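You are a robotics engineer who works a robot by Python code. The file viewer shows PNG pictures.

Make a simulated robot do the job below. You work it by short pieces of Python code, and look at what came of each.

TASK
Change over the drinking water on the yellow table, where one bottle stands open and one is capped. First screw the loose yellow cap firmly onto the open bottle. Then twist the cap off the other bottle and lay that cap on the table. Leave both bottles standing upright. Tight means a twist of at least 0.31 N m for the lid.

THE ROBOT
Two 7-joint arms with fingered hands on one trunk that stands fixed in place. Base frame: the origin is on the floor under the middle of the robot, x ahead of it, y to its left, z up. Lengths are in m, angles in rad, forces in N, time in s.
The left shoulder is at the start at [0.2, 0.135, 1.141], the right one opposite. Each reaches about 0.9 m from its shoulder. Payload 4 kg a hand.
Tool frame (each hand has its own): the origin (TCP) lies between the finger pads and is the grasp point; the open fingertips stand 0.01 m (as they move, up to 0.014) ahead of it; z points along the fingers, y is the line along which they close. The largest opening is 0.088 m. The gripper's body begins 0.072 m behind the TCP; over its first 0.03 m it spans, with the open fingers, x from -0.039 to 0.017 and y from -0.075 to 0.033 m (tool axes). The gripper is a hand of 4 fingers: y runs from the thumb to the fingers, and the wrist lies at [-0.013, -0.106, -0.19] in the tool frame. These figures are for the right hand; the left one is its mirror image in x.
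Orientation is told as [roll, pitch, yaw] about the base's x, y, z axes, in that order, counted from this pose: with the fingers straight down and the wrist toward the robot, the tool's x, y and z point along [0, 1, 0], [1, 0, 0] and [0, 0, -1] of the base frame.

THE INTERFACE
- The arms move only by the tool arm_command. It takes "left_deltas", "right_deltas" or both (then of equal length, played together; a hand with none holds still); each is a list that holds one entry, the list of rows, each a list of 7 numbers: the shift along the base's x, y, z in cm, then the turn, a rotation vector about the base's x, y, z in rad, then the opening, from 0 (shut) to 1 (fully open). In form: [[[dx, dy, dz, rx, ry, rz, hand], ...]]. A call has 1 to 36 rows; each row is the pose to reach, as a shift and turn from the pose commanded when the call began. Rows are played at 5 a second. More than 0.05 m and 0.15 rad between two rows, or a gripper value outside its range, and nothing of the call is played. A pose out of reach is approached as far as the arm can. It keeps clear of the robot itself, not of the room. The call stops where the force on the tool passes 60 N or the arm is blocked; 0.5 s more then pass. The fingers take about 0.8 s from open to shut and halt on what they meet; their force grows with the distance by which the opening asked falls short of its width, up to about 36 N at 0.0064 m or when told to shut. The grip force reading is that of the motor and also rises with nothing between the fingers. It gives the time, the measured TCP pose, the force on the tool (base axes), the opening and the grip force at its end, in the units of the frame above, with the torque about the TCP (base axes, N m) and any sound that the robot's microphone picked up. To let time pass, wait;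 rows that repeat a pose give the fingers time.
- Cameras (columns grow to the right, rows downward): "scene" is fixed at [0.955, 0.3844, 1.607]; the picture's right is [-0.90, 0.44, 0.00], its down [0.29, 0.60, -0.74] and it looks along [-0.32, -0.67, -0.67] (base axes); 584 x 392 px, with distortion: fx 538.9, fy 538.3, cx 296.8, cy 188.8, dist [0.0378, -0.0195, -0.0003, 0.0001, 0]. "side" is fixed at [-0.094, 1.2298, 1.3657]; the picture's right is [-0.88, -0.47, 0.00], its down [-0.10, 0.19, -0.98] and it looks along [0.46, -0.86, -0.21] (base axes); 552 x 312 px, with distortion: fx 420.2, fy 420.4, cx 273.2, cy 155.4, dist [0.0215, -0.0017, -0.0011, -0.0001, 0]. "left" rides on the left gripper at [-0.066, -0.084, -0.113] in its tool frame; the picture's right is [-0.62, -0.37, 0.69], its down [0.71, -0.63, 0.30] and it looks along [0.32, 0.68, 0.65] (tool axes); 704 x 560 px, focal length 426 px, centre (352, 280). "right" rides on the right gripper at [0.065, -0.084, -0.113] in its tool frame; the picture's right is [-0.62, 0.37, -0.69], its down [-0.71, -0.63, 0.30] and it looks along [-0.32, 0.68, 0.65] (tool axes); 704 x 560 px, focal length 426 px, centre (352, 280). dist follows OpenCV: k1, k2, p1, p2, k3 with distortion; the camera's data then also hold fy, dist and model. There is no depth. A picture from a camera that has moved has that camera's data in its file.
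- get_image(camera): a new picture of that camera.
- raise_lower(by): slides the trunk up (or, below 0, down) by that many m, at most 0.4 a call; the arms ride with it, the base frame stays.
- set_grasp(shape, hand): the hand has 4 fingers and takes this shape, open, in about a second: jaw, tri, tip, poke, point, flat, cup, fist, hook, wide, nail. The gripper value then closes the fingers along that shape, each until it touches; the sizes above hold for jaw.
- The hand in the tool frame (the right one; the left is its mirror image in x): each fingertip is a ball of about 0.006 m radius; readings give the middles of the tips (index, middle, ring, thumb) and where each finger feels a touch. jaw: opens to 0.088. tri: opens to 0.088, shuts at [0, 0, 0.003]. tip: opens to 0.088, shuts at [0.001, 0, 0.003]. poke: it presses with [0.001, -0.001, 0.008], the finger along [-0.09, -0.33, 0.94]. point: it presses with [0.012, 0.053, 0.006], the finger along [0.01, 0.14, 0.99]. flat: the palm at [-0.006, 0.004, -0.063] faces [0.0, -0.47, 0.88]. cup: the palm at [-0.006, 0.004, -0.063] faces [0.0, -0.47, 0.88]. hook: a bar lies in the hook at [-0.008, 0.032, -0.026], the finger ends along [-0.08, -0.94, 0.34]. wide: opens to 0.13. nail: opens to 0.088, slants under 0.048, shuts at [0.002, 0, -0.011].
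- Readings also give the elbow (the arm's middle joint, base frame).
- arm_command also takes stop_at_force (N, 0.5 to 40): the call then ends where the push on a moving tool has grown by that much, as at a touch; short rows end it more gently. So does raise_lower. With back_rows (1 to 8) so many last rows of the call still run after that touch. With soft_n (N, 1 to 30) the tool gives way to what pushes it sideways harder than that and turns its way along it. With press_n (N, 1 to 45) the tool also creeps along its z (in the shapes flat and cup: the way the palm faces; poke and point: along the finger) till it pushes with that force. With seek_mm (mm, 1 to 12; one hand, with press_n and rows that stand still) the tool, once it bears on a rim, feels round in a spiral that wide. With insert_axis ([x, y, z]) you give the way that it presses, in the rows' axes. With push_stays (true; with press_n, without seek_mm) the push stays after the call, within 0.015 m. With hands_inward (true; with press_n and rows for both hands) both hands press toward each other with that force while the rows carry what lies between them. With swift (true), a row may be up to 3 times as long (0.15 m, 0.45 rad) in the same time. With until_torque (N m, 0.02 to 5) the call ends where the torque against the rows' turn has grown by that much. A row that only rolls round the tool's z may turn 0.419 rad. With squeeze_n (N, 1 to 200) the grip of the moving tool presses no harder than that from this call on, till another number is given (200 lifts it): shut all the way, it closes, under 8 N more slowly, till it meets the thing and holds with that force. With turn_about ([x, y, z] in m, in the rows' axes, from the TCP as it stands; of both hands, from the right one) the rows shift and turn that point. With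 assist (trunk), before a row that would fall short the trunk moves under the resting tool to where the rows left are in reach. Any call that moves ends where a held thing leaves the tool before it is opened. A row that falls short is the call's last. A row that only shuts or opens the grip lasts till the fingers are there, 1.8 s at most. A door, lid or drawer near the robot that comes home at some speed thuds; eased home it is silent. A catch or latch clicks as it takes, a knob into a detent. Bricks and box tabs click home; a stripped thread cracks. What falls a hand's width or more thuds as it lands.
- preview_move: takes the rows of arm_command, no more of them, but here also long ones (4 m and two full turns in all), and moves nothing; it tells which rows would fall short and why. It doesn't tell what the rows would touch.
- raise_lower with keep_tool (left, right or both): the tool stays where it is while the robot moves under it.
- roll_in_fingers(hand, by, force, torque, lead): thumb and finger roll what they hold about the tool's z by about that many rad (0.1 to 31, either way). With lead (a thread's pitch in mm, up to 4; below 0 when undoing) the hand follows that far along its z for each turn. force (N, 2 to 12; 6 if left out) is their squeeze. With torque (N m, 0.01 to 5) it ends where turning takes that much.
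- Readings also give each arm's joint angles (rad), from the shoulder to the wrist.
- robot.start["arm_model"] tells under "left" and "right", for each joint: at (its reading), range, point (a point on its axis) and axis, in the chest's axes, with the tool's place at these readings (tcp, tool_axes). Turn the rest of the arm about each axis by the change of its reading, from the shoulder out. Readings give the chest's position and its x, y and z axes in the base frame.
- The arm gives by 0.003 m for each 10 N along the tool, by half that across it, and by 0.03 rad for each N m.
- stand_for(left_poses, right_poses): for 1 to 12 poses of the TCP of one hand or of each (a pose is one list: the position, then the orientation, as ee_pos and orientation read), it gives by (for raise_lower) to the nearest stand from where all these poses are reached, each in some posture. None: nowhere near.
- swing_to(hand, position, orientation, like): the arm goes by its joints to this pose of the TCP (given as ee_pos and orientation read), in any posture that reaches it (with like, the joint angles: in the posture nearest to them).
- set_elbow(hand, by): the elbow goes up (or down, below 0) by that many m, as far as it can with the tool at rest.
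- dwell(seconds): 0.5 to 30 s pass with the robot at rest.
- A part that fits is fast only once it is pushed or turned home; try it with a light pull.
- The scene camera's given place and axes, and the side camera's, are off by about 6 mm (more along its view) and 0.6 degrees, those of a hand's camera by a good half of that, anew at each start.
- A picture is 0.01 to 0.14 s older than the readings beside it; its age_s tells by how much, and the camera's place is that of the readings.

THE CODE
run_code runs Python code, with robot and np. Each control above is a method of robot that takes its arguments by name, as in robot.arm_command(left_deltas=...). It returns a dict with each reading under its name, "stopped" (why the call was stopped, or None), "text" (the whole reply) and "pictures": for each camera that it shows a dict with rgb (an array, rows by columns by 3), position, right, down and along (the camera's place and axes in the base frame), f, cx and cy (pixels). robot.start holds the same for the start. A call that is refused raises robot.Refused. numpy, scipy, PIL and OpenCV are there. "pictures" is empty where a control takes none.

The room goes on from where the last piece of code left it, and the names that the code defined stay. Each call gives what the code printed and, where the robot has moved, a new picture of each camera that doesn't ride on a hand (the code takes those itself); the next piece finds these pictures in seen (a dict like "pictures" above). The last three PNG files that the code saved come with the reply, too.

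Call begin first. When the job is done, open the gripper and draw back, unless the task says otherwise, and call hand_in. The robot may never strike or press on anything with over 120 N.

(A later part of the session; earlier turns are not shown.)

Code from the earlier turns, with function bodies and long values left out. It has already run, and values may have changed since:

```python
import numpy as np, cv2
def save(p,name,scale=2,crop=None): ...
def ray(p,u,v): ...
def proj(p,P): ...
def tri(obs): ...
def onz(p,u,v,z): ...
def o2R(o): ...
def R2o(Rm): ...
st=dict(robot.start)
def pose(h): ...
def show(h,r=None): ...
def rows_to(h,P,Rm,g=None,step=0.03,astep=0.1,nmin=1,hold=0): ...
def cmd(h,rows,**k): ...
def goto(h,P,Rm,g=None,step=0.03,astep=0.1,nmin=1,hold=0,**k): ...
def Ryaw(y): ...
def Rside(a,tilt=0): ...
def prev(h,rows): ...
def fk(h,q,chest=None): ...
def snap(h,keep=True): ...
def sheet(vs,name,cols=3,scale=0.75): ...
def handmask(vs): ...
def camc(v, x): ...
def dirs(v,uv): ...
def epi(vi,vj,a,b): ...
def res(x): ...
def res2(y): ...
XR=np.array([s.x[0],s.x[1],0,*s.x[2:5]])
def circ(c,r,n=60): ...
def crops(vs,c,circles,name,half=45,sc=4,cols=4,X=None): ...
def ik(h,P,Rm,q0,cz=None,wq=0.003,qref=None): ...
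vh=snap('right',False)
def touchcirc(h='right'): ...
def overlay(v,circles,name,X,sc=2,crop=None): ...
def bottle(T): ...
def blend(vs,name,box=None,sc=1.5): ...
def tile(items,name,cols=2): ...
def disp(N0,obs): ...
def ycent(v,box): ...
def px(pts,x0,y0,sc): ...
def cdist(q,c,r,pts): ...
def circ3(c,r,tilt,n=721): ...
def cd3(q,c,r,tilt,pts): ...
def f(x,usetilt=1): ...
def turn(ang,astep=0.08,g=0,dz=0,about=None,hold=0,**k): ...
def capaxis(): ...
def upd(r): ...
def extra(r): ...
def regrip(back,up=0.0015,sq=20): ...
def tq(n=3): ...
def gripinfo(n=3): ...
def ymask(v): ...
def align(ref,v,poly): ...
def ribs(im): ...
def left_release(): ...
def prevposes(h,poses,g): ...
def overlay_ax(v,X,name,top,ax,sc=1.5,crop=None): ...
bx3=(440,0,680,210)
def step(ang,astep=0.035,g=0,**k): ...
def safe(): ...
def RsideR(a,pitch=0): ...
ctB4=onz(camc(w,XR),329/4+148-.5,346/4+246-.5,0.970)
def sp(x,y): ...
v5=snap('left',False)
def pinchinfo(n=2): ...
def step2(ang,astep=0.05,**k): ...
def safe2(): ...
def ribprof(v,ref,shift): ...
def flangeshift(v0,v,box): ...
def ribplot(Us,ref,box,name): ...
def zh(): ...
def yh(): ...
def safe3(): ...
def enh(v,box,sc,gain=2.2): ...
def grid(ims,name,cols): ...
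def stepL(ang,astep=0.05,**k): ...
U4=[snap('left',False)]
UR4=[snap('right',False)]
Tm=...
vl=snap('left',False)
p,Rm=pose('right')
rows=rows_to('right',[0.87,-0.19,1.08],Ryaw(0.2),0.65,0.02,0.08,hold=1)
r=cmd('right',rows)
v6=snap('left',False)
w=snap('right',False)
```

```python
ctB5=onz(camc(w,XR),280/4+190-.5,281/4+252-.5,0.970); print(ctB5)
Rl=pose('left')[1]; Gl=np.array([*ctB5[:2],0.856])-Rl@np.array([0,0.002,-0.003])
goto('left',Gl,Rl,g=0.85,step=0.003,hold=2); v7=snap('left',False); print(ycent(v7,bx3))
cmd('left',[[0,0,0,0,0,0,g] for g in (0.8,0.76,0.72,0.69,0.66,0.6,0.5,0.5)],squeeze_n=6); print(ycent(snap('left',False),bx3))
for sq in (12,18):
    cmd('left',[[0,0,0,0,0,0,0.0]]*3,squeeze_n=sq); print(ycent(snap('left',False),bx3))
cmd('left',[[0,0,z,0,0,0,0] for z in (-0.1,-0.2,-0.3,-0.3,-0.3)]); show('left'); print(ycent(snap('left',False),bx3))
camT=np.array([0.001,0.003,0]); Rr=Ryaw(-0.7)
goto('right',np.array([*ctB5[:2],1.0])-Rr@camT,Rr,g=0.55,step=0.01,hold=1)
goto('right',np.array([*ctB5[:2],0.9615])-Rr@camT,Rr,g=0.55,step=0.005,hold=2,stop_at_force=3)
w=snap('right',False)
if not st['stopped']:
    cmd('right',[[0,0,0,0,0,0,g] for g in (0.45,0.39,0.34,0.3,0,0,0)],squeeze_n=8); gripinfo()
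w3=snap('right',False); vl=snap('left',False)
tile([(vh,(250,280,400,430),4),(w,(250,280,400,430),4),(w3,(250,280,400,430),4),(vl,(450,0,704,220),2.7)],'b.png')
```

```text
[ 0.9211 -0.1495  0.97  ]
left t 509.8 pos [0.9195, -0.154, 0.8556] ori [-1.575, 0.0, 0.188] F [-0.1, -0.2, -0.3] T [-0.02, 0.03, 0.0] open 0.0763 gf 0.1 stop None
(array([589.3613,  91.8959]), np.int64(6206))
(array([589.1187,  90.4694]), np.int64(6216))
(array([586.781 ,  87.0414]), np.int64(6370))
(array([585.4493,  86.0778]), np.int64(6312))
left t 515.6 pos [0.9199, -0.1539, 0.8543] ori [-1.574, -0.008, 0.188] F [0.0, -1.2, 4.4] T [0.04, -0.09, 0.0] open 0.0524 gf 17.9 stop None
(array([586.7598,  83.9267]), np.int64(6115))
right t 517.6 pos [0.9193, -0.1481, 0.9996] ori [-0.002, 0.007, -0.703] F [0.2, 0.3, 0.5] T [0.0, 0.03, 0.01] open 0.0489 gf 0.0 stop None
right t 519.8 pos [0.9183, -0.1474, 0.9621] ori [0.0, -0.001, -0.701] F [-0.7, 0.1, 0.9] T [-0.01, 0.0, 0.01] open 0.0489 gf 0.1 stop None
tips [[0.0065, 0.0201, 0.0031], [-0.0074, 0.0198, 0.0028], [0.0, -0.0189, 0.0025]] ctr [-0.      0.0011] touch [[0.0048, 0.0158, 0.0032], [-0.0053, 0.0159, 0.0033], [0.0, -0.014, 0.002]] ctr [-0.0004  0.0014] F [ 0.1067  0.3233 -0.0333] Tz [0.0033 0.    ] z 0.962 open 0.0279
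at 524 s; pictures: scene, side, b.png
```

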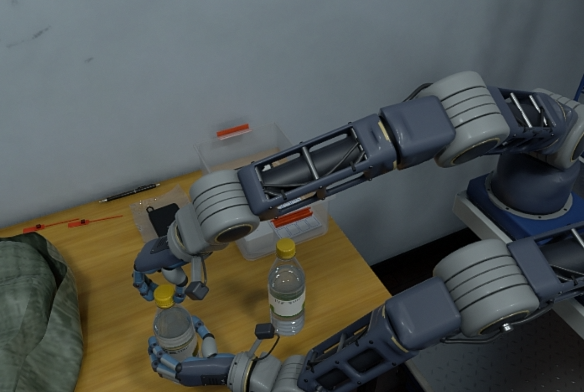

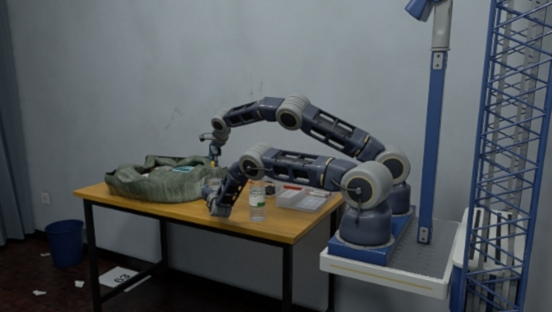

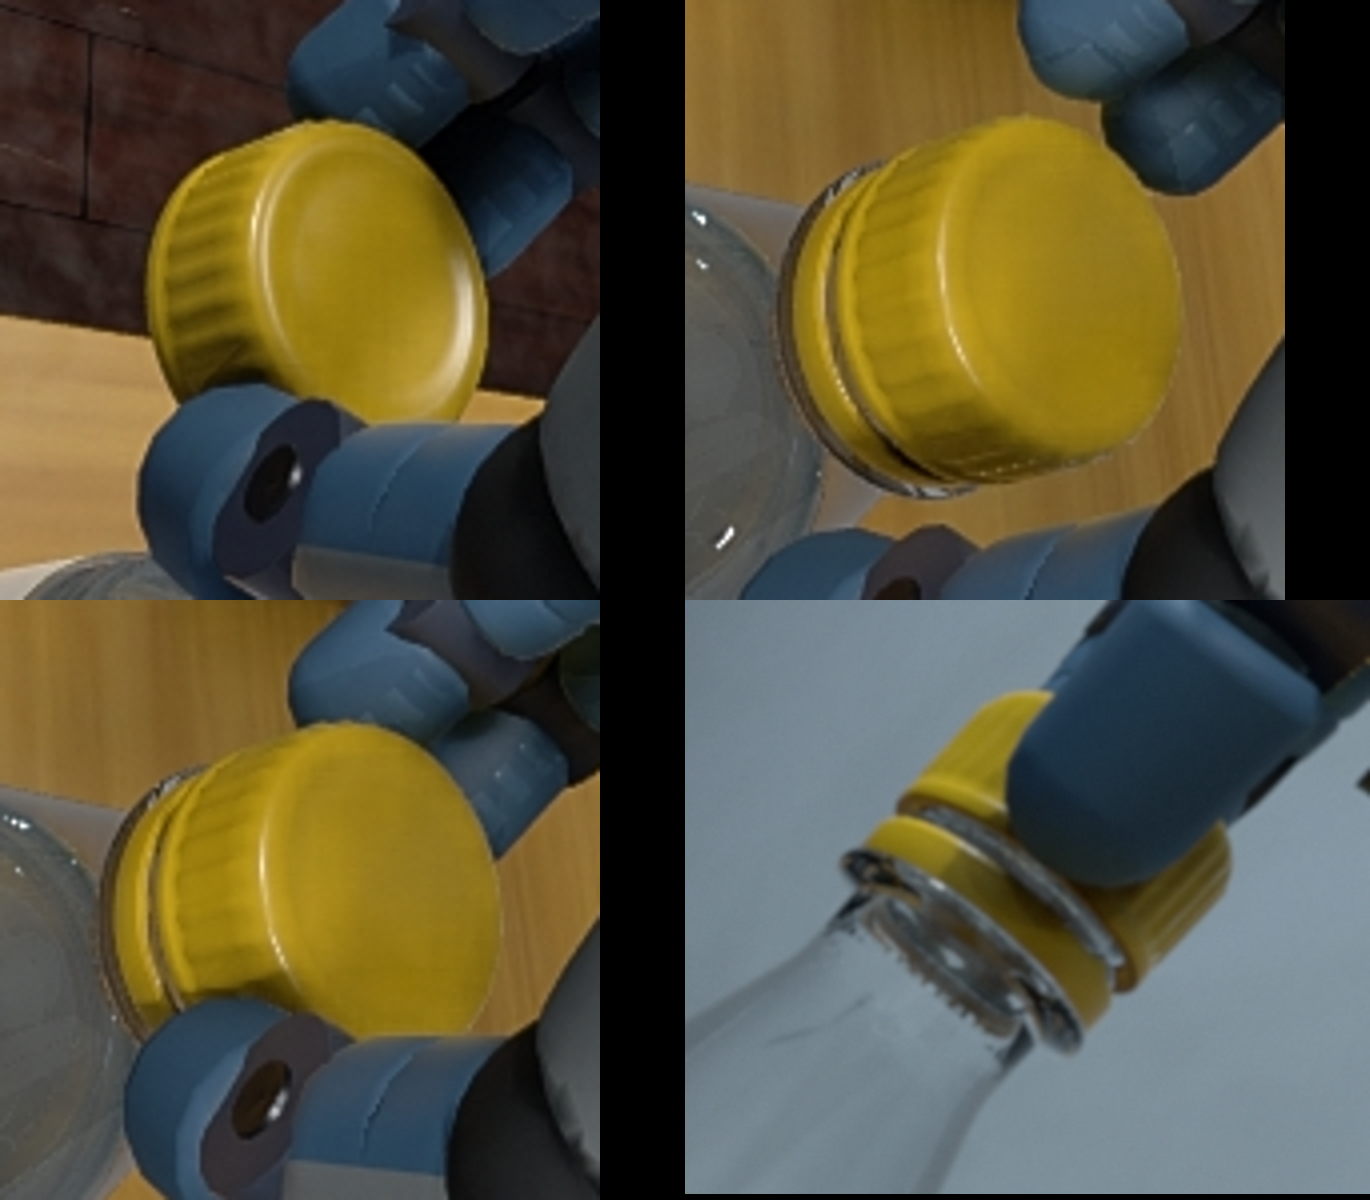

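```python
show('right'); show('left')
print(st.keys())
```

```text
right t 524.0 pos [0.9184, -0.1474, 0.962] ori [0.0, -0.001, -0.701] F [0.3, 0.3, -0.5] T [-0.03, -0.02, -0.03] open 0.0279 gf 7.6 stop None
left t 524.0 pos [0.9197, -0.1541, 0.8542] ori [-1.576, -0.004, 0.187] F [-1.2, -1.5, 4.8] T [0.01, 0.01, 0.0] open 0.0509 gf 18.2 stop None
dict_keys(['stopped', 'text', 'clock', 'left_ee_pos', 'left_orientation', 'left_contact_force', 'left_torque', 'left_opening', 'left_grasp_force', 'left_shape', 'left_fingertips', 'left_joint angles', 'left_elbow', 'right_ee_pos', 'right_orientation', 'right_contact_force', 'right_torque', 'right_opening', 'right_grasp_force', 'right_shape', 'right_fingertips', 'right_joint angles', 'right_elbow', 'trunk travel left (down, up)', 'chest position', 'chest axes', 'pictures', 'arm_model', "right joints allow a turn about the tool's z of", 'right hand out of reach, approached as far as the arm can', 'stopped in row 12 (right hand)', "left joints allow a turn about the tool's z of", 'stopped in row 18 (right hand)', 'stopped in row 14 (right hand)', 'stopped in row 2 (right hand)', 'stopped in row 6 (left hand)', 'stopped in row 1 (right hand)', 'stopped in row 10 (left hand)', 'left_mean force', 'left_touch', 'right_mean force', 'right_touch'])
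at 524 s; pictures: none, as the robot has not moved
```

```python
capT=np.array([0,0.0015,0.003])
gripinfo(2)
vl=snap('left',False); vr=snap('right',False)
tile([(vl,(450,0,704,220),2.5),(vr,(200,230,450,450),2.5)],'a.png')
ab=list(map(float,pose('right')[1]@capT))
rows=[[0,0,0,0,0,0.1*i,0] for i in range(1,20)]
print(robot.preview_move(right_deltas=[rows])['text'])
print(st["right joints allow a turn about the tool's z of"], st['right_joint angles'], st['trunk travel left (down, up)'])
```

```text
tips [[0.0065, 0.0201, 0.0031], [-0.0074, 0.0198, 0.0028], [0.0, -0.0189, 0.0025]] ctr [-0.      0.0011] touch [[0.0048, 0.0161, 0.0029], [-0.005, 0.0161, 0.0031], [-0.0001, -0.0139, 0.002]] ctr [-0.      0.0015] F [ 0.435 -0.125 -0.08 ] Tz [0.015 0.   ] z 0.962 open 0.0279
right hand would fall short: row 18, 19 (row 18: the arm is stretched; short by 0.002 m and 0.122 rad; no clear posture reaches the last pose from here; it does with the tool turned by [0.209, -0.471, 0.0] rad about the base axes; with assist the robot looks for a place from which the rows are in reach)
right fingertips at the last pose, as now bent (base frame): [[0.919, -0.127, 0.959], [0.932, -0.132, 0.959], [0.936, -0.16, 1.017], [0.912, -0.165, 0.96]]
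[0.524, -1.571] [-0.325, 1.012, -0.602, 0.955, 0.073, 0.775, 0.764] [-0.497, 0.273]
at 525 s; pictures: scene, side, a.png
```

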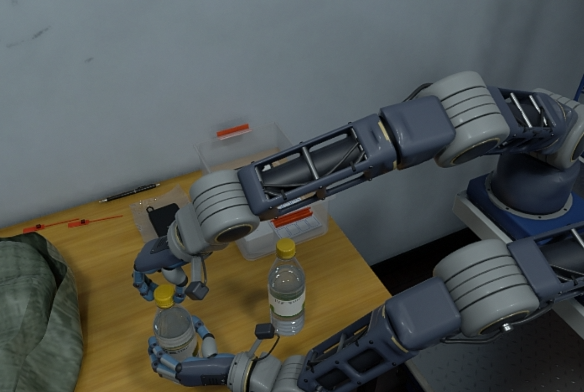

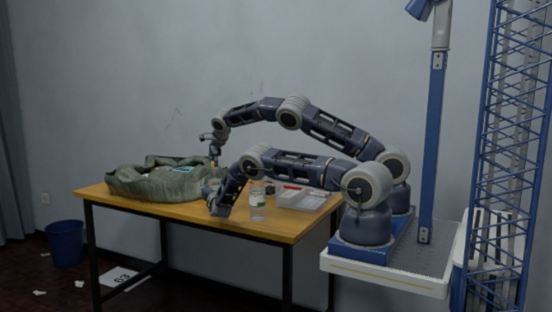

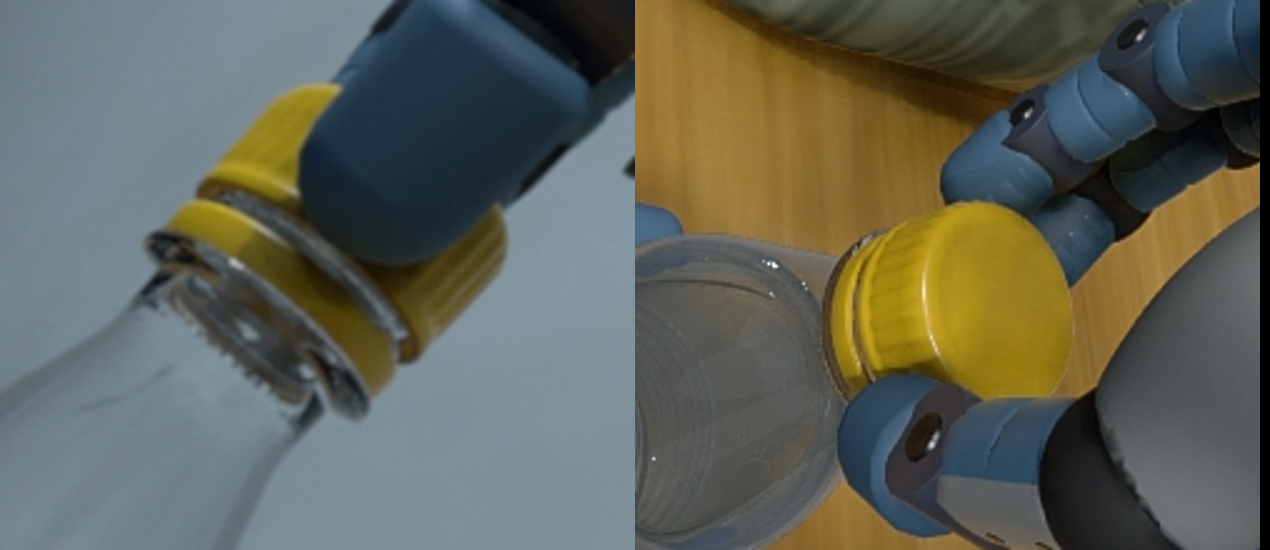

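```python
cmd('right',[[0,0,0,0,0,0,0]]*3,squeeze_n=13); show('right')
v0=snap('right',False); l0=snap('left',False)
turn(0.4,astep=0.08,dz=0.0002,until_torque=0.3); print(safe()); gripinfo(1)
if safe():
    turn(0.8,astep=0.1,dz=0.0004,until_torque=0.3); print(safe()); gripinfo(1)
v1=snap('right',False); l1=snap('left',False)
tile([(l0,(450,0,704,220),2),(v0,(200,230,450,450),2),(l1,(450,0,704,220),2),(v1,(200,230,450,450),2)],'a.png')
```

```text
right t 525.7 pos [0.9183, -0.1473, 0.9621] ori [0.0, -0.001, -0.701] F [0.2, 0.0, 0.7] T [0.02, 0.01, -0.01] open 0.0256 gf 13.0 stop None
right t 527.1 pos [0.918, -0.1474, 0.9626] ori [0.001, -0.004, -0.302] F [0.3, -0.7, -0.2] T [-0.02, -0.03, -0.07] open 0.0255 gf 13.6 stop None
   left F [-0.9, -0.4, 4.6] T [0.0, -0.07, 0.01] []
True
tips [[0.008, 0.0181, 0.003], [-0.0072, 0.0192, 0.0034], [0.0007, -0.0169, 0.0019]] ctr [-0.0008  0.0017] touch [[0.0065, 0.0157, 0.0028], [-0.005, 0.016, 0.0034], [0.0003, -0.0141, 0.0021]] ctr [0.0004 0.0014] F [ 0.13 -0.1  -0.23] Tz [-0.04  0.02] z 0.9625 open 0.0255
right t 529.6 pos [0.9179, -0.1499, 0.9634] ori [0.001, -0.011, 0.502] F [1.1, 1.1, 0.4] T [0.05, 0.0, -0.03] open 0.0253 gf 12.8 stop None
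   left F [-1.0, -0.2, 4.2] T [0.02, -0.07, 0.05] []
True
tips [[0.0073, 0.0199, 0.003], [-0.0072, 0.0192, 0.0034], [-0.0001, -0.0181, 0.002]] ctr [0.0009 0.0014] touch [[0.0046, 0.0162, 0.0034], [-0.0053, 0.0163, 0.0032], [-0.0003, -0.014, 0.002]] ctr [-0.0005  0.0015] F [0.93 1.09 0.34] Tz [-0.06  0.04] z 0.9635 open 0.0245
at 530 s; pictures: scene, side, a.png
```

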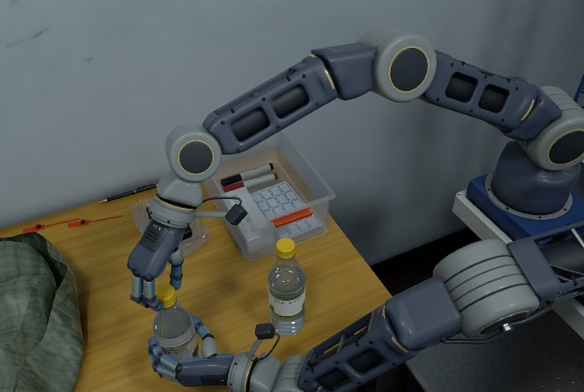

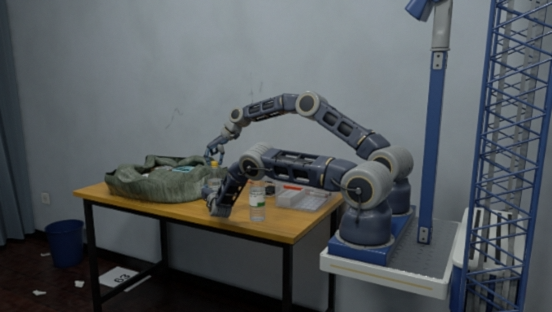

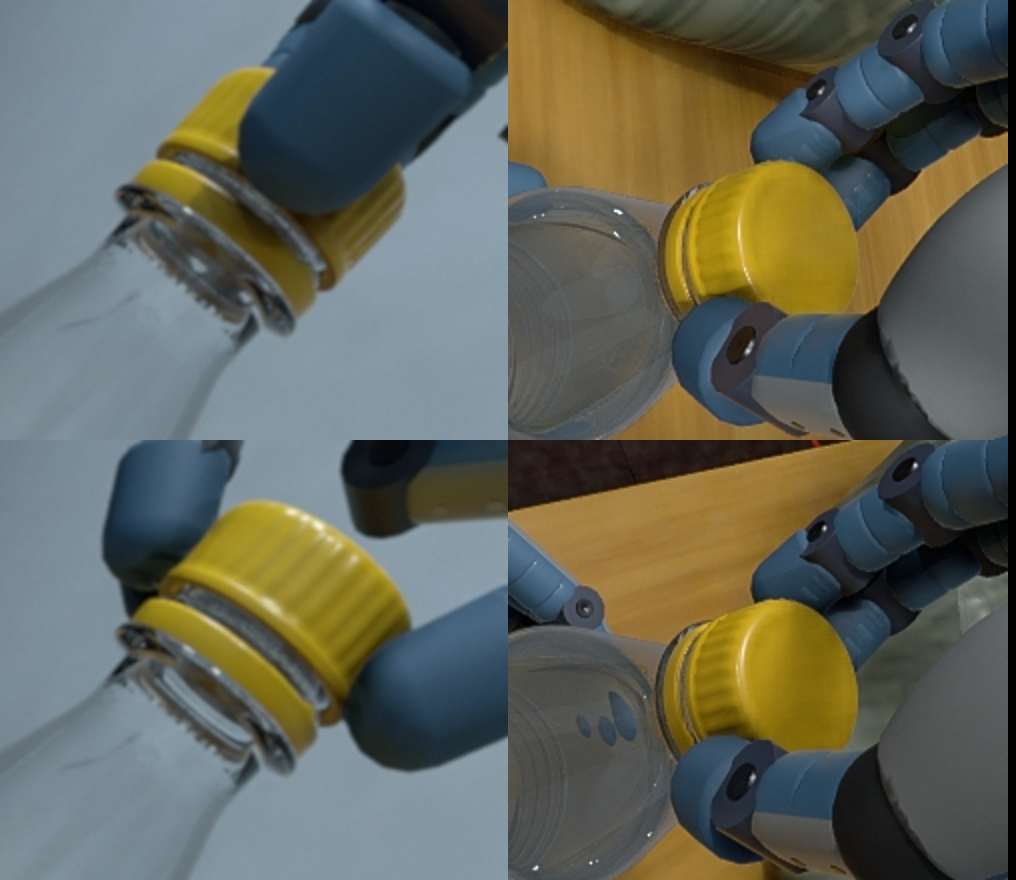

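```python
tot=1.2
vo=regrip(-1.2,up=-0.0003,sq=12); gripinfo(1); print(safe())
if safe():
    turn(1.2,astep=0.1,dz=0.0005,until_torque=0.3); print(safe()); gripinfo(1); tot+=1.2
v1=snap('right',False); l1=snap('left',False)
tile([(vo,(450,0,704,220),2),(l1,(450,0,704,220),2),(v1,(200,230,450,450),2)],'a.png',3)
```

```text
right t 534.0 pos [0.9174, -0.1485, 0.9617] ori [-0.002, -0.009, -0.701] F [-0.1, 0.1, 0.8] T [-0.03, -0.01, 0.02] open 0.0477 gf 0.2 stop None
   left F [0.4, -1.5, 3.4] T [0.02, -0.06, -0.01] []
right t 536.2 pos [0.9175, -0.1483, 0.962] ori [-0.001, -0.01, -0.7] F [-0.3, 1.0, 1.0] T [0.05, 0.01, -0.02] open 0.0274 gf 12.0 stop None
[[0.0056, 0.0163, 0.0038], [-0.0047, 0.017, 0.0023], None, [-0.0002, -0.0138, 0.0017]]
tips [[0.0076, 0.0198, 0.0035], [-0.0079, 0.0205, 0.0015], [0.0009, -0.0182, 0.0025]] ctr [-0.001   0.0017] touch [[0.0065, 0.0155, 0.0032], [-0.005, 0.0167, 0.0025], [0.0006, -0.013, 0.0021]] ctr [-0.0007  0.0021] F [-1.1   1.06  0.67] Tz [-0.04 -0.01] z 0.962 open 0.0274
True
right t 539.7 pos [0.9183, -0.1509, 0.9626] ori [0.0, -0.004, 0.496] F [-1.4, 1.0, 2.1] T [0.03, 0.0, 0.0] open 0.0269 gf 8.3 stop None
   left F [0.5, -1.5, 3.8] T [0.04, -0.06, 0.03] []
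True
tips [[0.0071, 0.0209, 0.0026], [-0.0069, 0.0212, 0.0031], [0.0007, -0.0179, 0.0023]] ctr [-0.0003  0.0022] touch [[0.0058, 0.0175, 0.003], [-0.0049, 0.0167, 0.0021], [-0.0002, -0.0123, 0.0021]] ctr [0.0015 0.0029] F [-0.34  0.39  1.73] Tz [-0.05  0.04] z 0.9625 open 0.0269
at 540 s; pictures: scene, side, a.png
```

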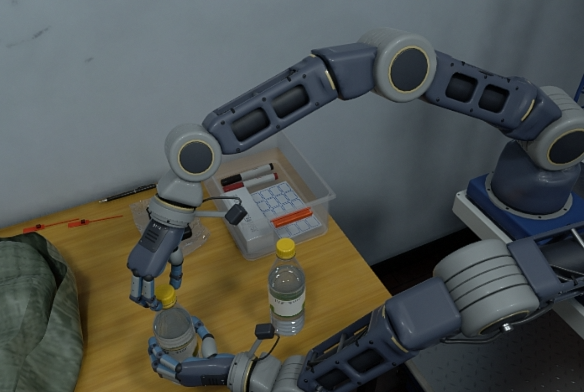

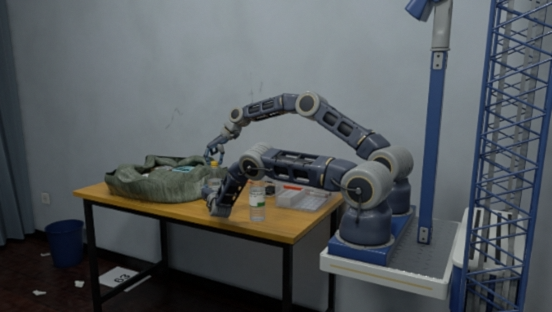

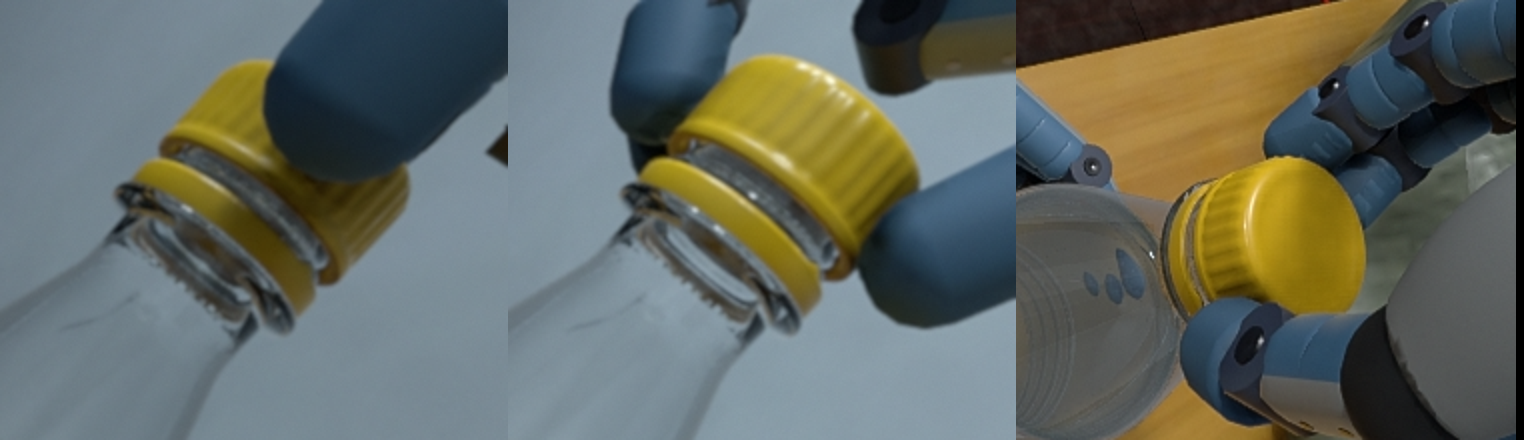

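```python
capT=np.array([0,0.0022,0.003])
vo=regrip(-1.2,up=0.001,sq=12); gripinfo(1); print(safe())
if safe():
    turn(1.2,astep=0.1,dz=0.0006,until_torque=0.3); print(safe()); gripinfo(1); tot+=1.2
v1=snap('right',False); l1=snap('left',False)
tile([(vo,(450,0,704,220),2),(l1,(450,0,704,220),2),(v1,(200,230,450,450),2)],'a.png',3)
```

```text
right t 544.0 pos [0.9183, -0.1456, 0.9641] ori [0.004, -0.003, -0.704] F [0.7, -0.3, -0.1] T [-0.01, 0.0, 0.02] open 0.047 gf 0.1 stop None
   left F [0.2, -0.6, 4.5] T [0.01, -0.06, 0.0] []
right t 546.1 pos [0.9181, -0.1455, 0.9639] ori [0.005, -0.003, -0.7] F [-0.6, 0.4, -0.8] T [-0.06, 0.0, -0.01] open 0.028 gf 12.1 stop None
[[0.0042, 0.0167, 0.0026], [-0.0064, 0.0161, 0.0019], None, [0.0001, -0.0137, 0.0016]]
tips [[0.0078, 0.0203, 0.0031], [-0.0066, 0.0203, 0.0011], [-0.0005, -0.018, 0.0018]] ctr [0.0006 0.0018] touch [[0.0043, 0.0173, 0.0026], [-0.0062, 0.0161, 0.0017], [-0.0001, -0.014, 0.0022]] ctr [0.0007 0.0018] F [-0.49  0.55 -0.05] Tz [ 0.02 -0.04] z 0.964 open 0.028
True
right t 549.5 pos [0.9181, -0.1495, 0.9652] ori [-0.002, -0.006, 0.497] F [-1.9, 1.3, 0.2] T [-0.01, 0.0, -0.08] open 0.0271 gf 12.0 stop None
   left F [1.5, -0.9, 4.1] T [0.01, -0.06, 0.02] []
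True
tips [[0.0078, 0.0203, 0.0031], [-0.0075, 0.0202, 0.0027], [0.0005, -0.0171, 0.0021]] ctr [0.0003 0.0024] touch [[0.0062, 0.0174, 0.0028], [-0.0053, 0.0162, 0.003], [0.0009, -0.0129, 0.0023]] ctr [0.0019 0.0025] F [-0.68  1.16  0.55] Tz [-0.02  0.04] z 0.9651 open 0.0271
at 550 s; pictures: scene, side, a.png
```

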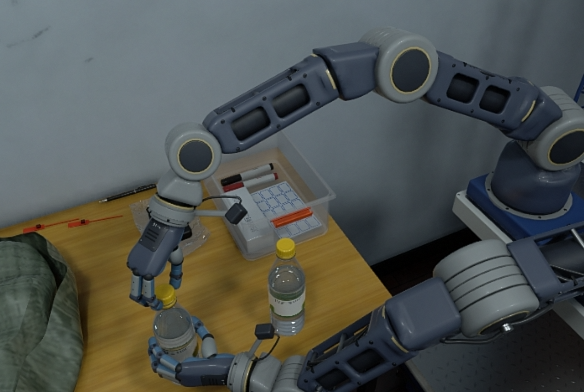

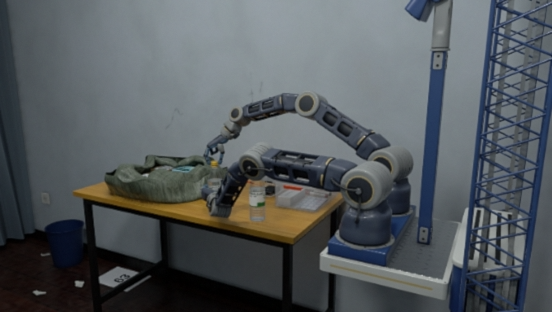

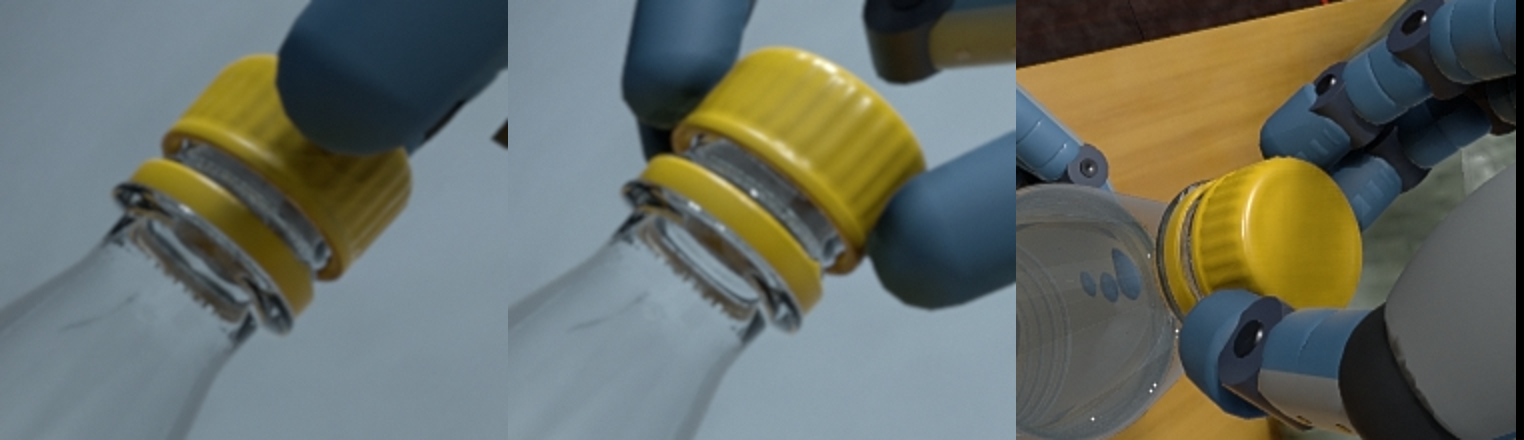

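```python
vo=regrip(-1.2,up=0.0,sq=12); gripinfo(1); print(safe())
if safe():
    turn(1.2,astep=0.1,dz=0.0007,until_torque=0.3); print(safe()); gripinfo(2); tot+=1.2
v1=snap('right',False); l1=snap('left',False)
tile([(vo,(450,0,704,220),2),(l1,(450,0,704,220),2),(v1,(200,230,450,450),2)],'a.png',3)
```

```text
right t 553.9 pos [0.9186, -0.1469, 0.9659] ori [0.004, -0.007, -0.701] F [-0.2, 0.2, 0.5] T [-0.02, -0.04, 0.02] open 0.0475 gf 0.1 stop None
   left F [-0.2, -0.6, 3.4] T [0.02, -0.02, 0.01] []
right t 556.0 pos [0.9186, -0.1459, 0.967] ori [0.004, -0.009, -0.699] F [0.1, 0.9, 0.2] T [0.0, 0.03, -0.06] open 0.0286 gf 12.4 stop None
[[0.0058, 0.0156, 0.0035], [-0.0044, 0.0168, 0.002], None, [-0.0004, -0.0139, 0.0018]]
tips [[0.0071, 0.0192, 0.0024], [-0.0067, 0.0198, 0.002], [0.0014, -0.0179, 0.0013]] ctr [-0.0006  0.0014] touch [[0.0059, 0.0158, 0.0035], [-0.0052, 0.0167, 0.0019], [0.0, -0.0136, 0.0021]] ctr [-0.0008  0.0019] F [-0.5   0.47  0.1 ] Tz [-0.01  0.  ] z 0.967 open 0.0286
True
right t 559.4 pos [0.9165, -0.1514, 0.966] ori [-0.002, -0.008, 0.495] F [-0.6, 1.0, -0.7] T [0.0, 0.04, -0.01] open 0.0273 gf 11.8 stop None
   left F [1.1, -1.2, 3.6] T [0.03, -0.02, 0.02] []
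True
tips [[0.0071, 0.0192, 0.0024], [-0.0082, 0.0198, 0.0021], [0.0, -0.0175, 0.002]] ctr [-0.0012  0.0018] touch [[0.0063, 0.0157, 0.0028], [-0.0055, 0.0173, 0.0032], [0.0, -0.0126, 0.0023]] ctr [-0.0016  0.0026] F [-0.06   1.475  0.21 ] Tz [0.    0.035] z 0.966 open 0.0272
at 560 s; pictures: scene, side, a.png
```

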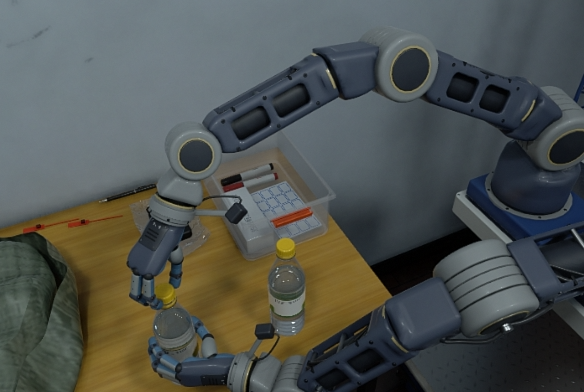

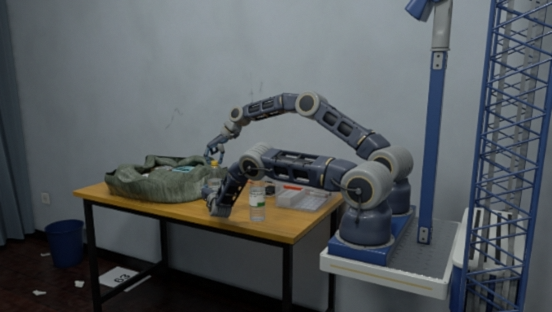

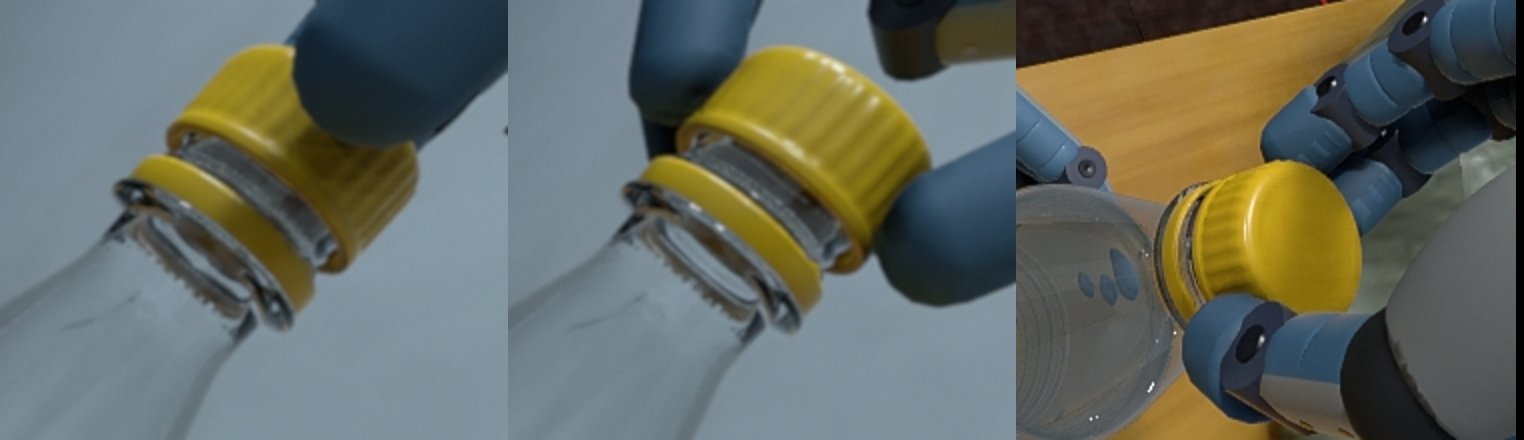

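```python
r=cmd('right',[[0.0,0.012*i,0.05*i,0,0,0,0] for i in range(1,9)],stop_at_force=2.5); show('right'); print(extra(r)); gripinfo(2); show('left')
v2=snap('right',False); l2=snap('left',False)
tile([(l1,(450,0,704,220),2),(l2,(450,0,704,220),2),(v2,(200,230,450,450),2)],'a.png',3)
```

```text
right t 562.3 pos [0.9191, -0.1481, 0.9694] ori [-0.003, -0.007, 0.501] F [0.0, 0.1, -0.3] T [0.01, 0.01, 0.0] open 0.0268 gf 12.1 stop None
["right joints allow a turn about the tool's z of: [1.571, -0.349]"]
tips [[0.0071, 0.0192, 0.0024], [-0.0082, 0.0198, 0.0021], [0.0, -0.0175, 0.002]] ctr [-0.0012  0.0018] touch [[0.0062, 0.0159, 0.003], [-0.0064, 0.0168, 0.0026], [0.0002, -0.0134, 0.0022]] ctr [-0.0011  0.0022] F [-0.43   0.155 -0.02 ] Tz [-0.005 -0.015] z 0.9693 open 0.0268
left t 563.3 pos [0.9201, -0.1534, 0.854] ori [-1.573, -0.006, 0.188] F [-0.5, -0.8, 4.8] T [0.05, -0.05, -0.02] open 0.0498 gf 18.4 stop None
at 563 s; pictures: scene, side, a.png
```

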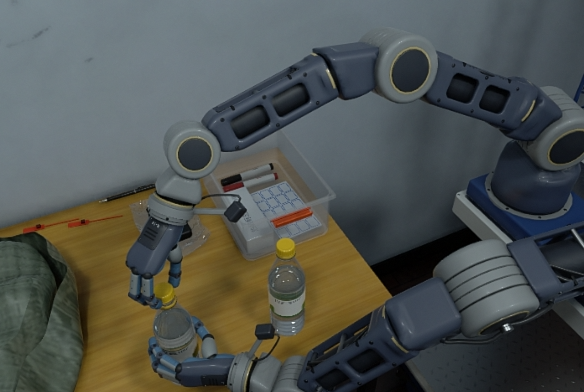

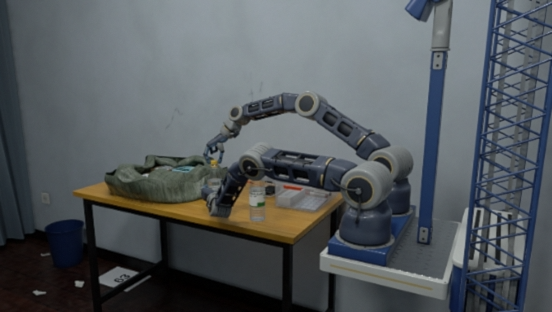

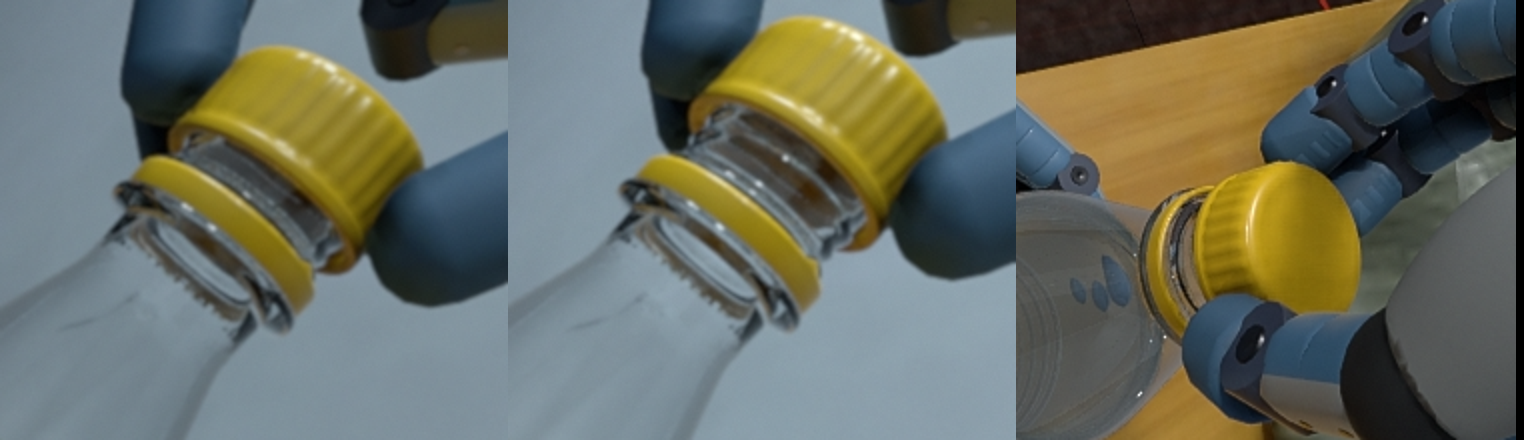

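```python
rows=[[0,0,0.15*i,0,0,0,0] for i in range(1,9)]+[[0,0,1.2+0.45*i,0,0,0,0] for i in range(1,7)]
print(robot.preview_move(right_deltas=[rows])['text'][:200])
r=cmd('right',rows,stop_at_force=2.5); show('right'); print(extra(r)); gripinfo(1); show('left')
v2=snap('right',False); l2=snap('left',False)
tile([(l2,(0,0,704,560),1),(v2,(0,0,704,560),1)],'a.png',2)
```

```text
every row is in reach
right fingertips at the last pose, as now bent (base frame): [[0.932, -0.133, 1.006], [0.94, -0.146, 1.006], [0.924, -0.169, 1.064], [0.903, -0.157, 1.007]]
right t 566.5 pos [0.9181, -0.1482, 1.0086] ori [-0.003, -0.005, 0.5] F [0.5, -0.2, 0.9] T [0.0, 0.02, 0.03] open 0.0267 gf 11.8 stop None
["right joints allow a turn about the tool's z of: [1.571, -0.349]"]
tips [[0.0071, 0.0192, 0.0024], [-0.0072, 0.0197, 0.0023], [0.0005, -0.0172, 0.0017]] ctr [-0.0007  0.0018] touch [[0.0048, 0.0171, 0.003], [-0.0055, 0.0169, 0.0008], [0.0011, -0.0131, 0.0016]] ctr [-0.0001  0.0024] F [-0.04  0.26 -0.17] Tz [ 0.03 -0.08] z 1.0085 open 0.0267
left t 567.0 pos [0.92, -0.1535, 0.8539] ori [-1.573, -0.004, 0.188] F [0.0, -0.8, 4.3] T [-0.03, 0.01, -0.08] open 0.0495 gf 18.2 stop None
at 567 s; pictures: scene, side, a.png
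```

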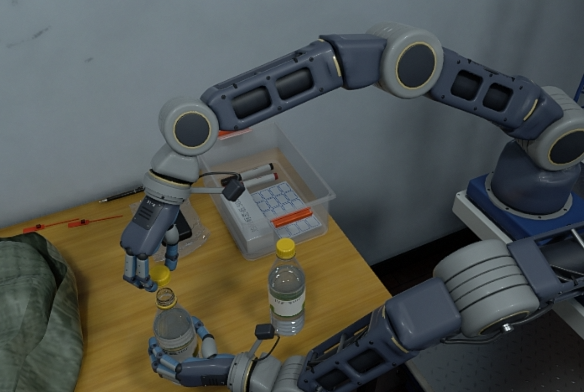

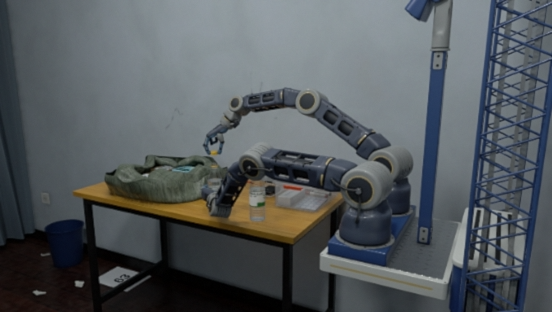

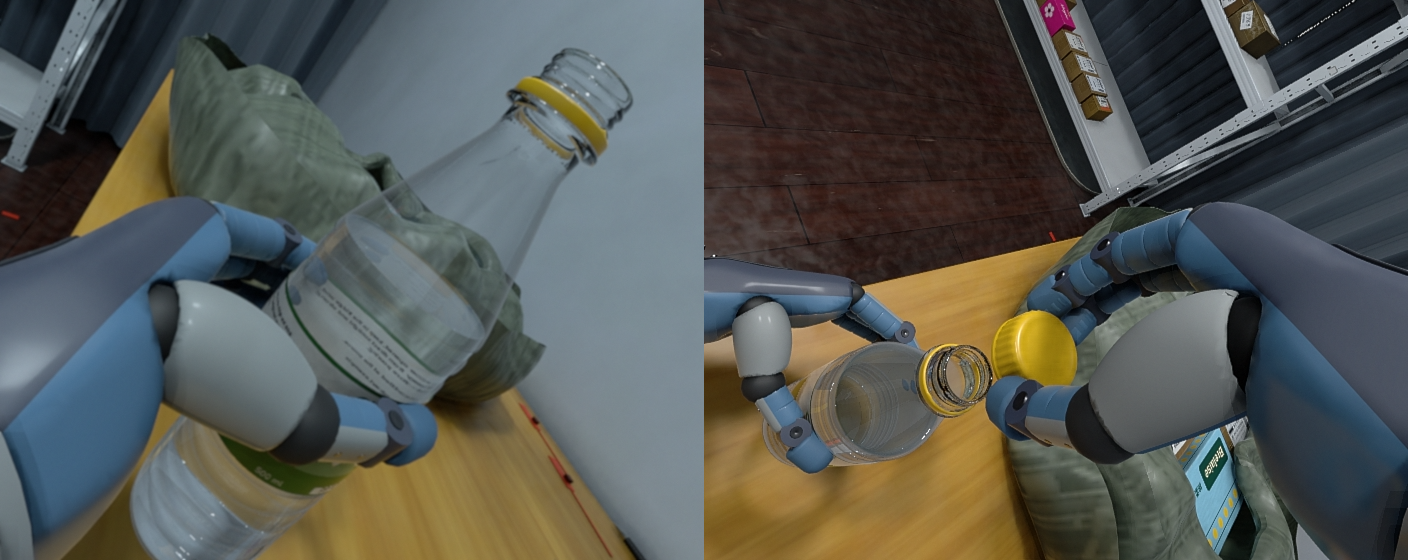

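```python
b0=snap('right',False); lb0=snap('left',False)
for sq in (14,10,7,5):
    cmd('left',[[0,0,0,0,0,0,0]]*3,squeeze_n=sq); show('left')
b1=snap('right',False)
print(st.get('left_touch'), st['right_opening'], st['right_grasp_force'])
tile([(b0,(0,230,400,500),1.8),(b1,(0,230,400,500),1.8)],'a.png',2)
```

```text
left t 568.0 pos [0.92, -0.1534, 0.8539] ori [-1.573, -0.004, 0.188] F [-0.9, -0.3, 4.4] T [0.01, -0.04, -0.03] open 0.0524 gf 14.5 stop None
left t 568.7 pos [0.9201, -0.1534, 0.8538] ori [-1.573, -0.004, 0.188] F [0.8, -0.8, 2.9] T [0.0, -0.02, -0.02] open 0.0529 gf 10.1 stop None
left t 569.6 pos [0.9205, -0.1527, 0.8542] ori [-1.573, -0.004, 0.188] F [0.7, -0.5, 3.1] T [0.03, -0.06, -0.02] open 0.0531 gf 6.9 stop None
left t 570.5 pos [0.9205, -0.1525, 0.8539] ori [-1.575, -0.005, 0.19] F [0.0, -0.3, 2.7] T [0.02, -0.05, 0.0] open 0.0561 gf 5.4 stop None
[[-0.0058, 0.0326, -0.0037], [0.0089, 0.0304, 0.0011], [0.0236, 0.0326, -0.0017], [-0.0017, -0.0297, -0.0031]] 0.0269 11.3
at 571 s; pictures: scene, side, a.png
```

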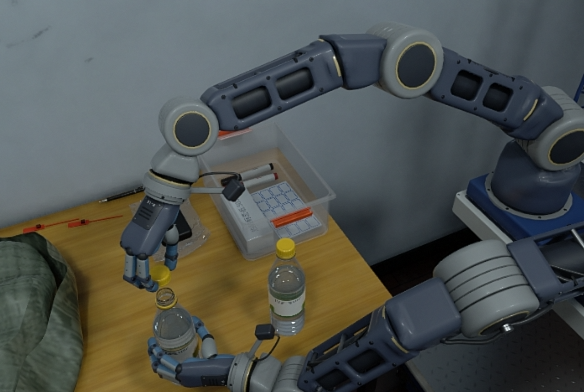

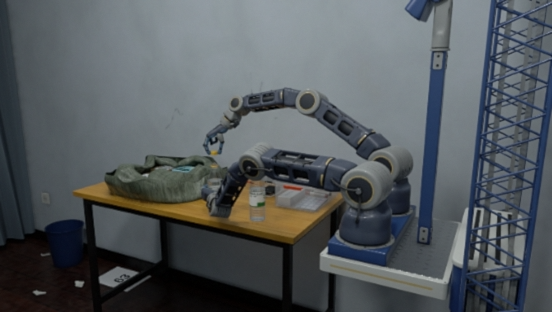

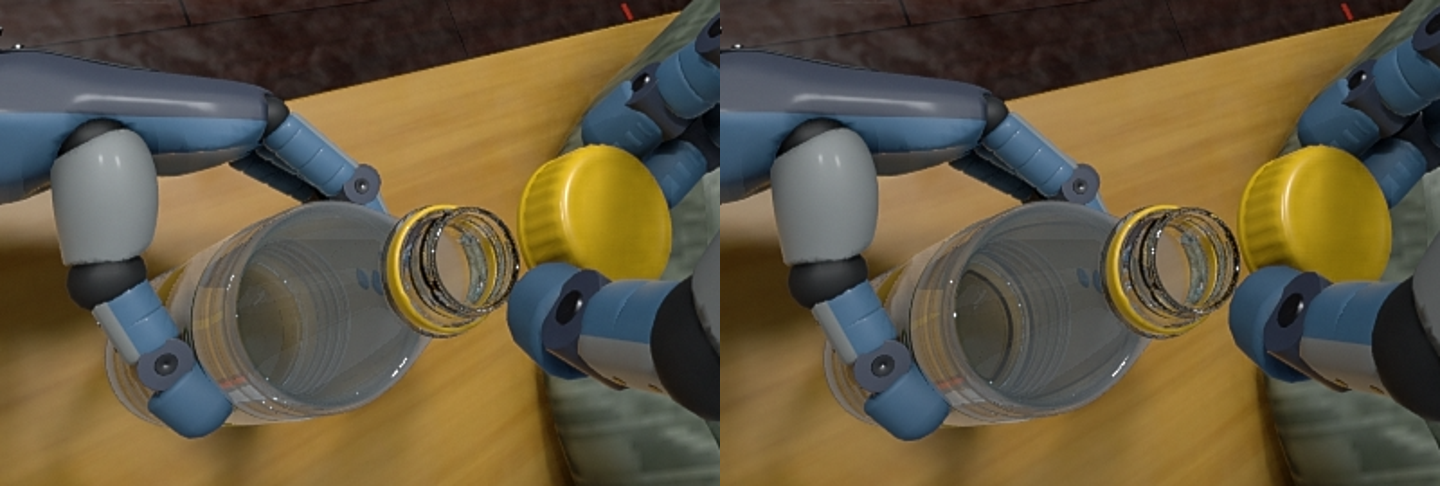

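```python
cmd('left',[[0,0,0,0,0,0,g] for g in (0.62,0.64,0.67,0.69,0.71,0.73,0.76,0.8,0.85,0.92,1,1)]); show('left'); print(st.get('left_touch'))
upd(robot.dwell(seconds=1.0))
b2=snap('right',False); lb2=snap('left',False)
print(st.get('left_touch'), st['left_fingertips'], st['left_mean force'])
tile([(b1,(0,230,400,500),1.8),(b2,(0,230,400,500),1.8),(lb0,(0,0,704,560),1),(lb2,(0,0,704,560),1)],'a.png',2)
```

```text
left t 578.3 pos [0.9193, -0.1522, 0.8531] ori [-1.575, -0.001, 0.188] F [1.1, 0.5, -0.1] T [-0.02, -0.01, 0.02] open 0.0796 gf 0.1 stop None
None
None [[-0.0049, 0.049, 0.0017], [0.0092, 0.0499, 0.0028], [0.0234, 0.0512, 0.0005], [-0.0004, -0.051, 0.0]] [0.5, -0.03, -0.02]
at 581 s; pictures: scene, side, a.png
```

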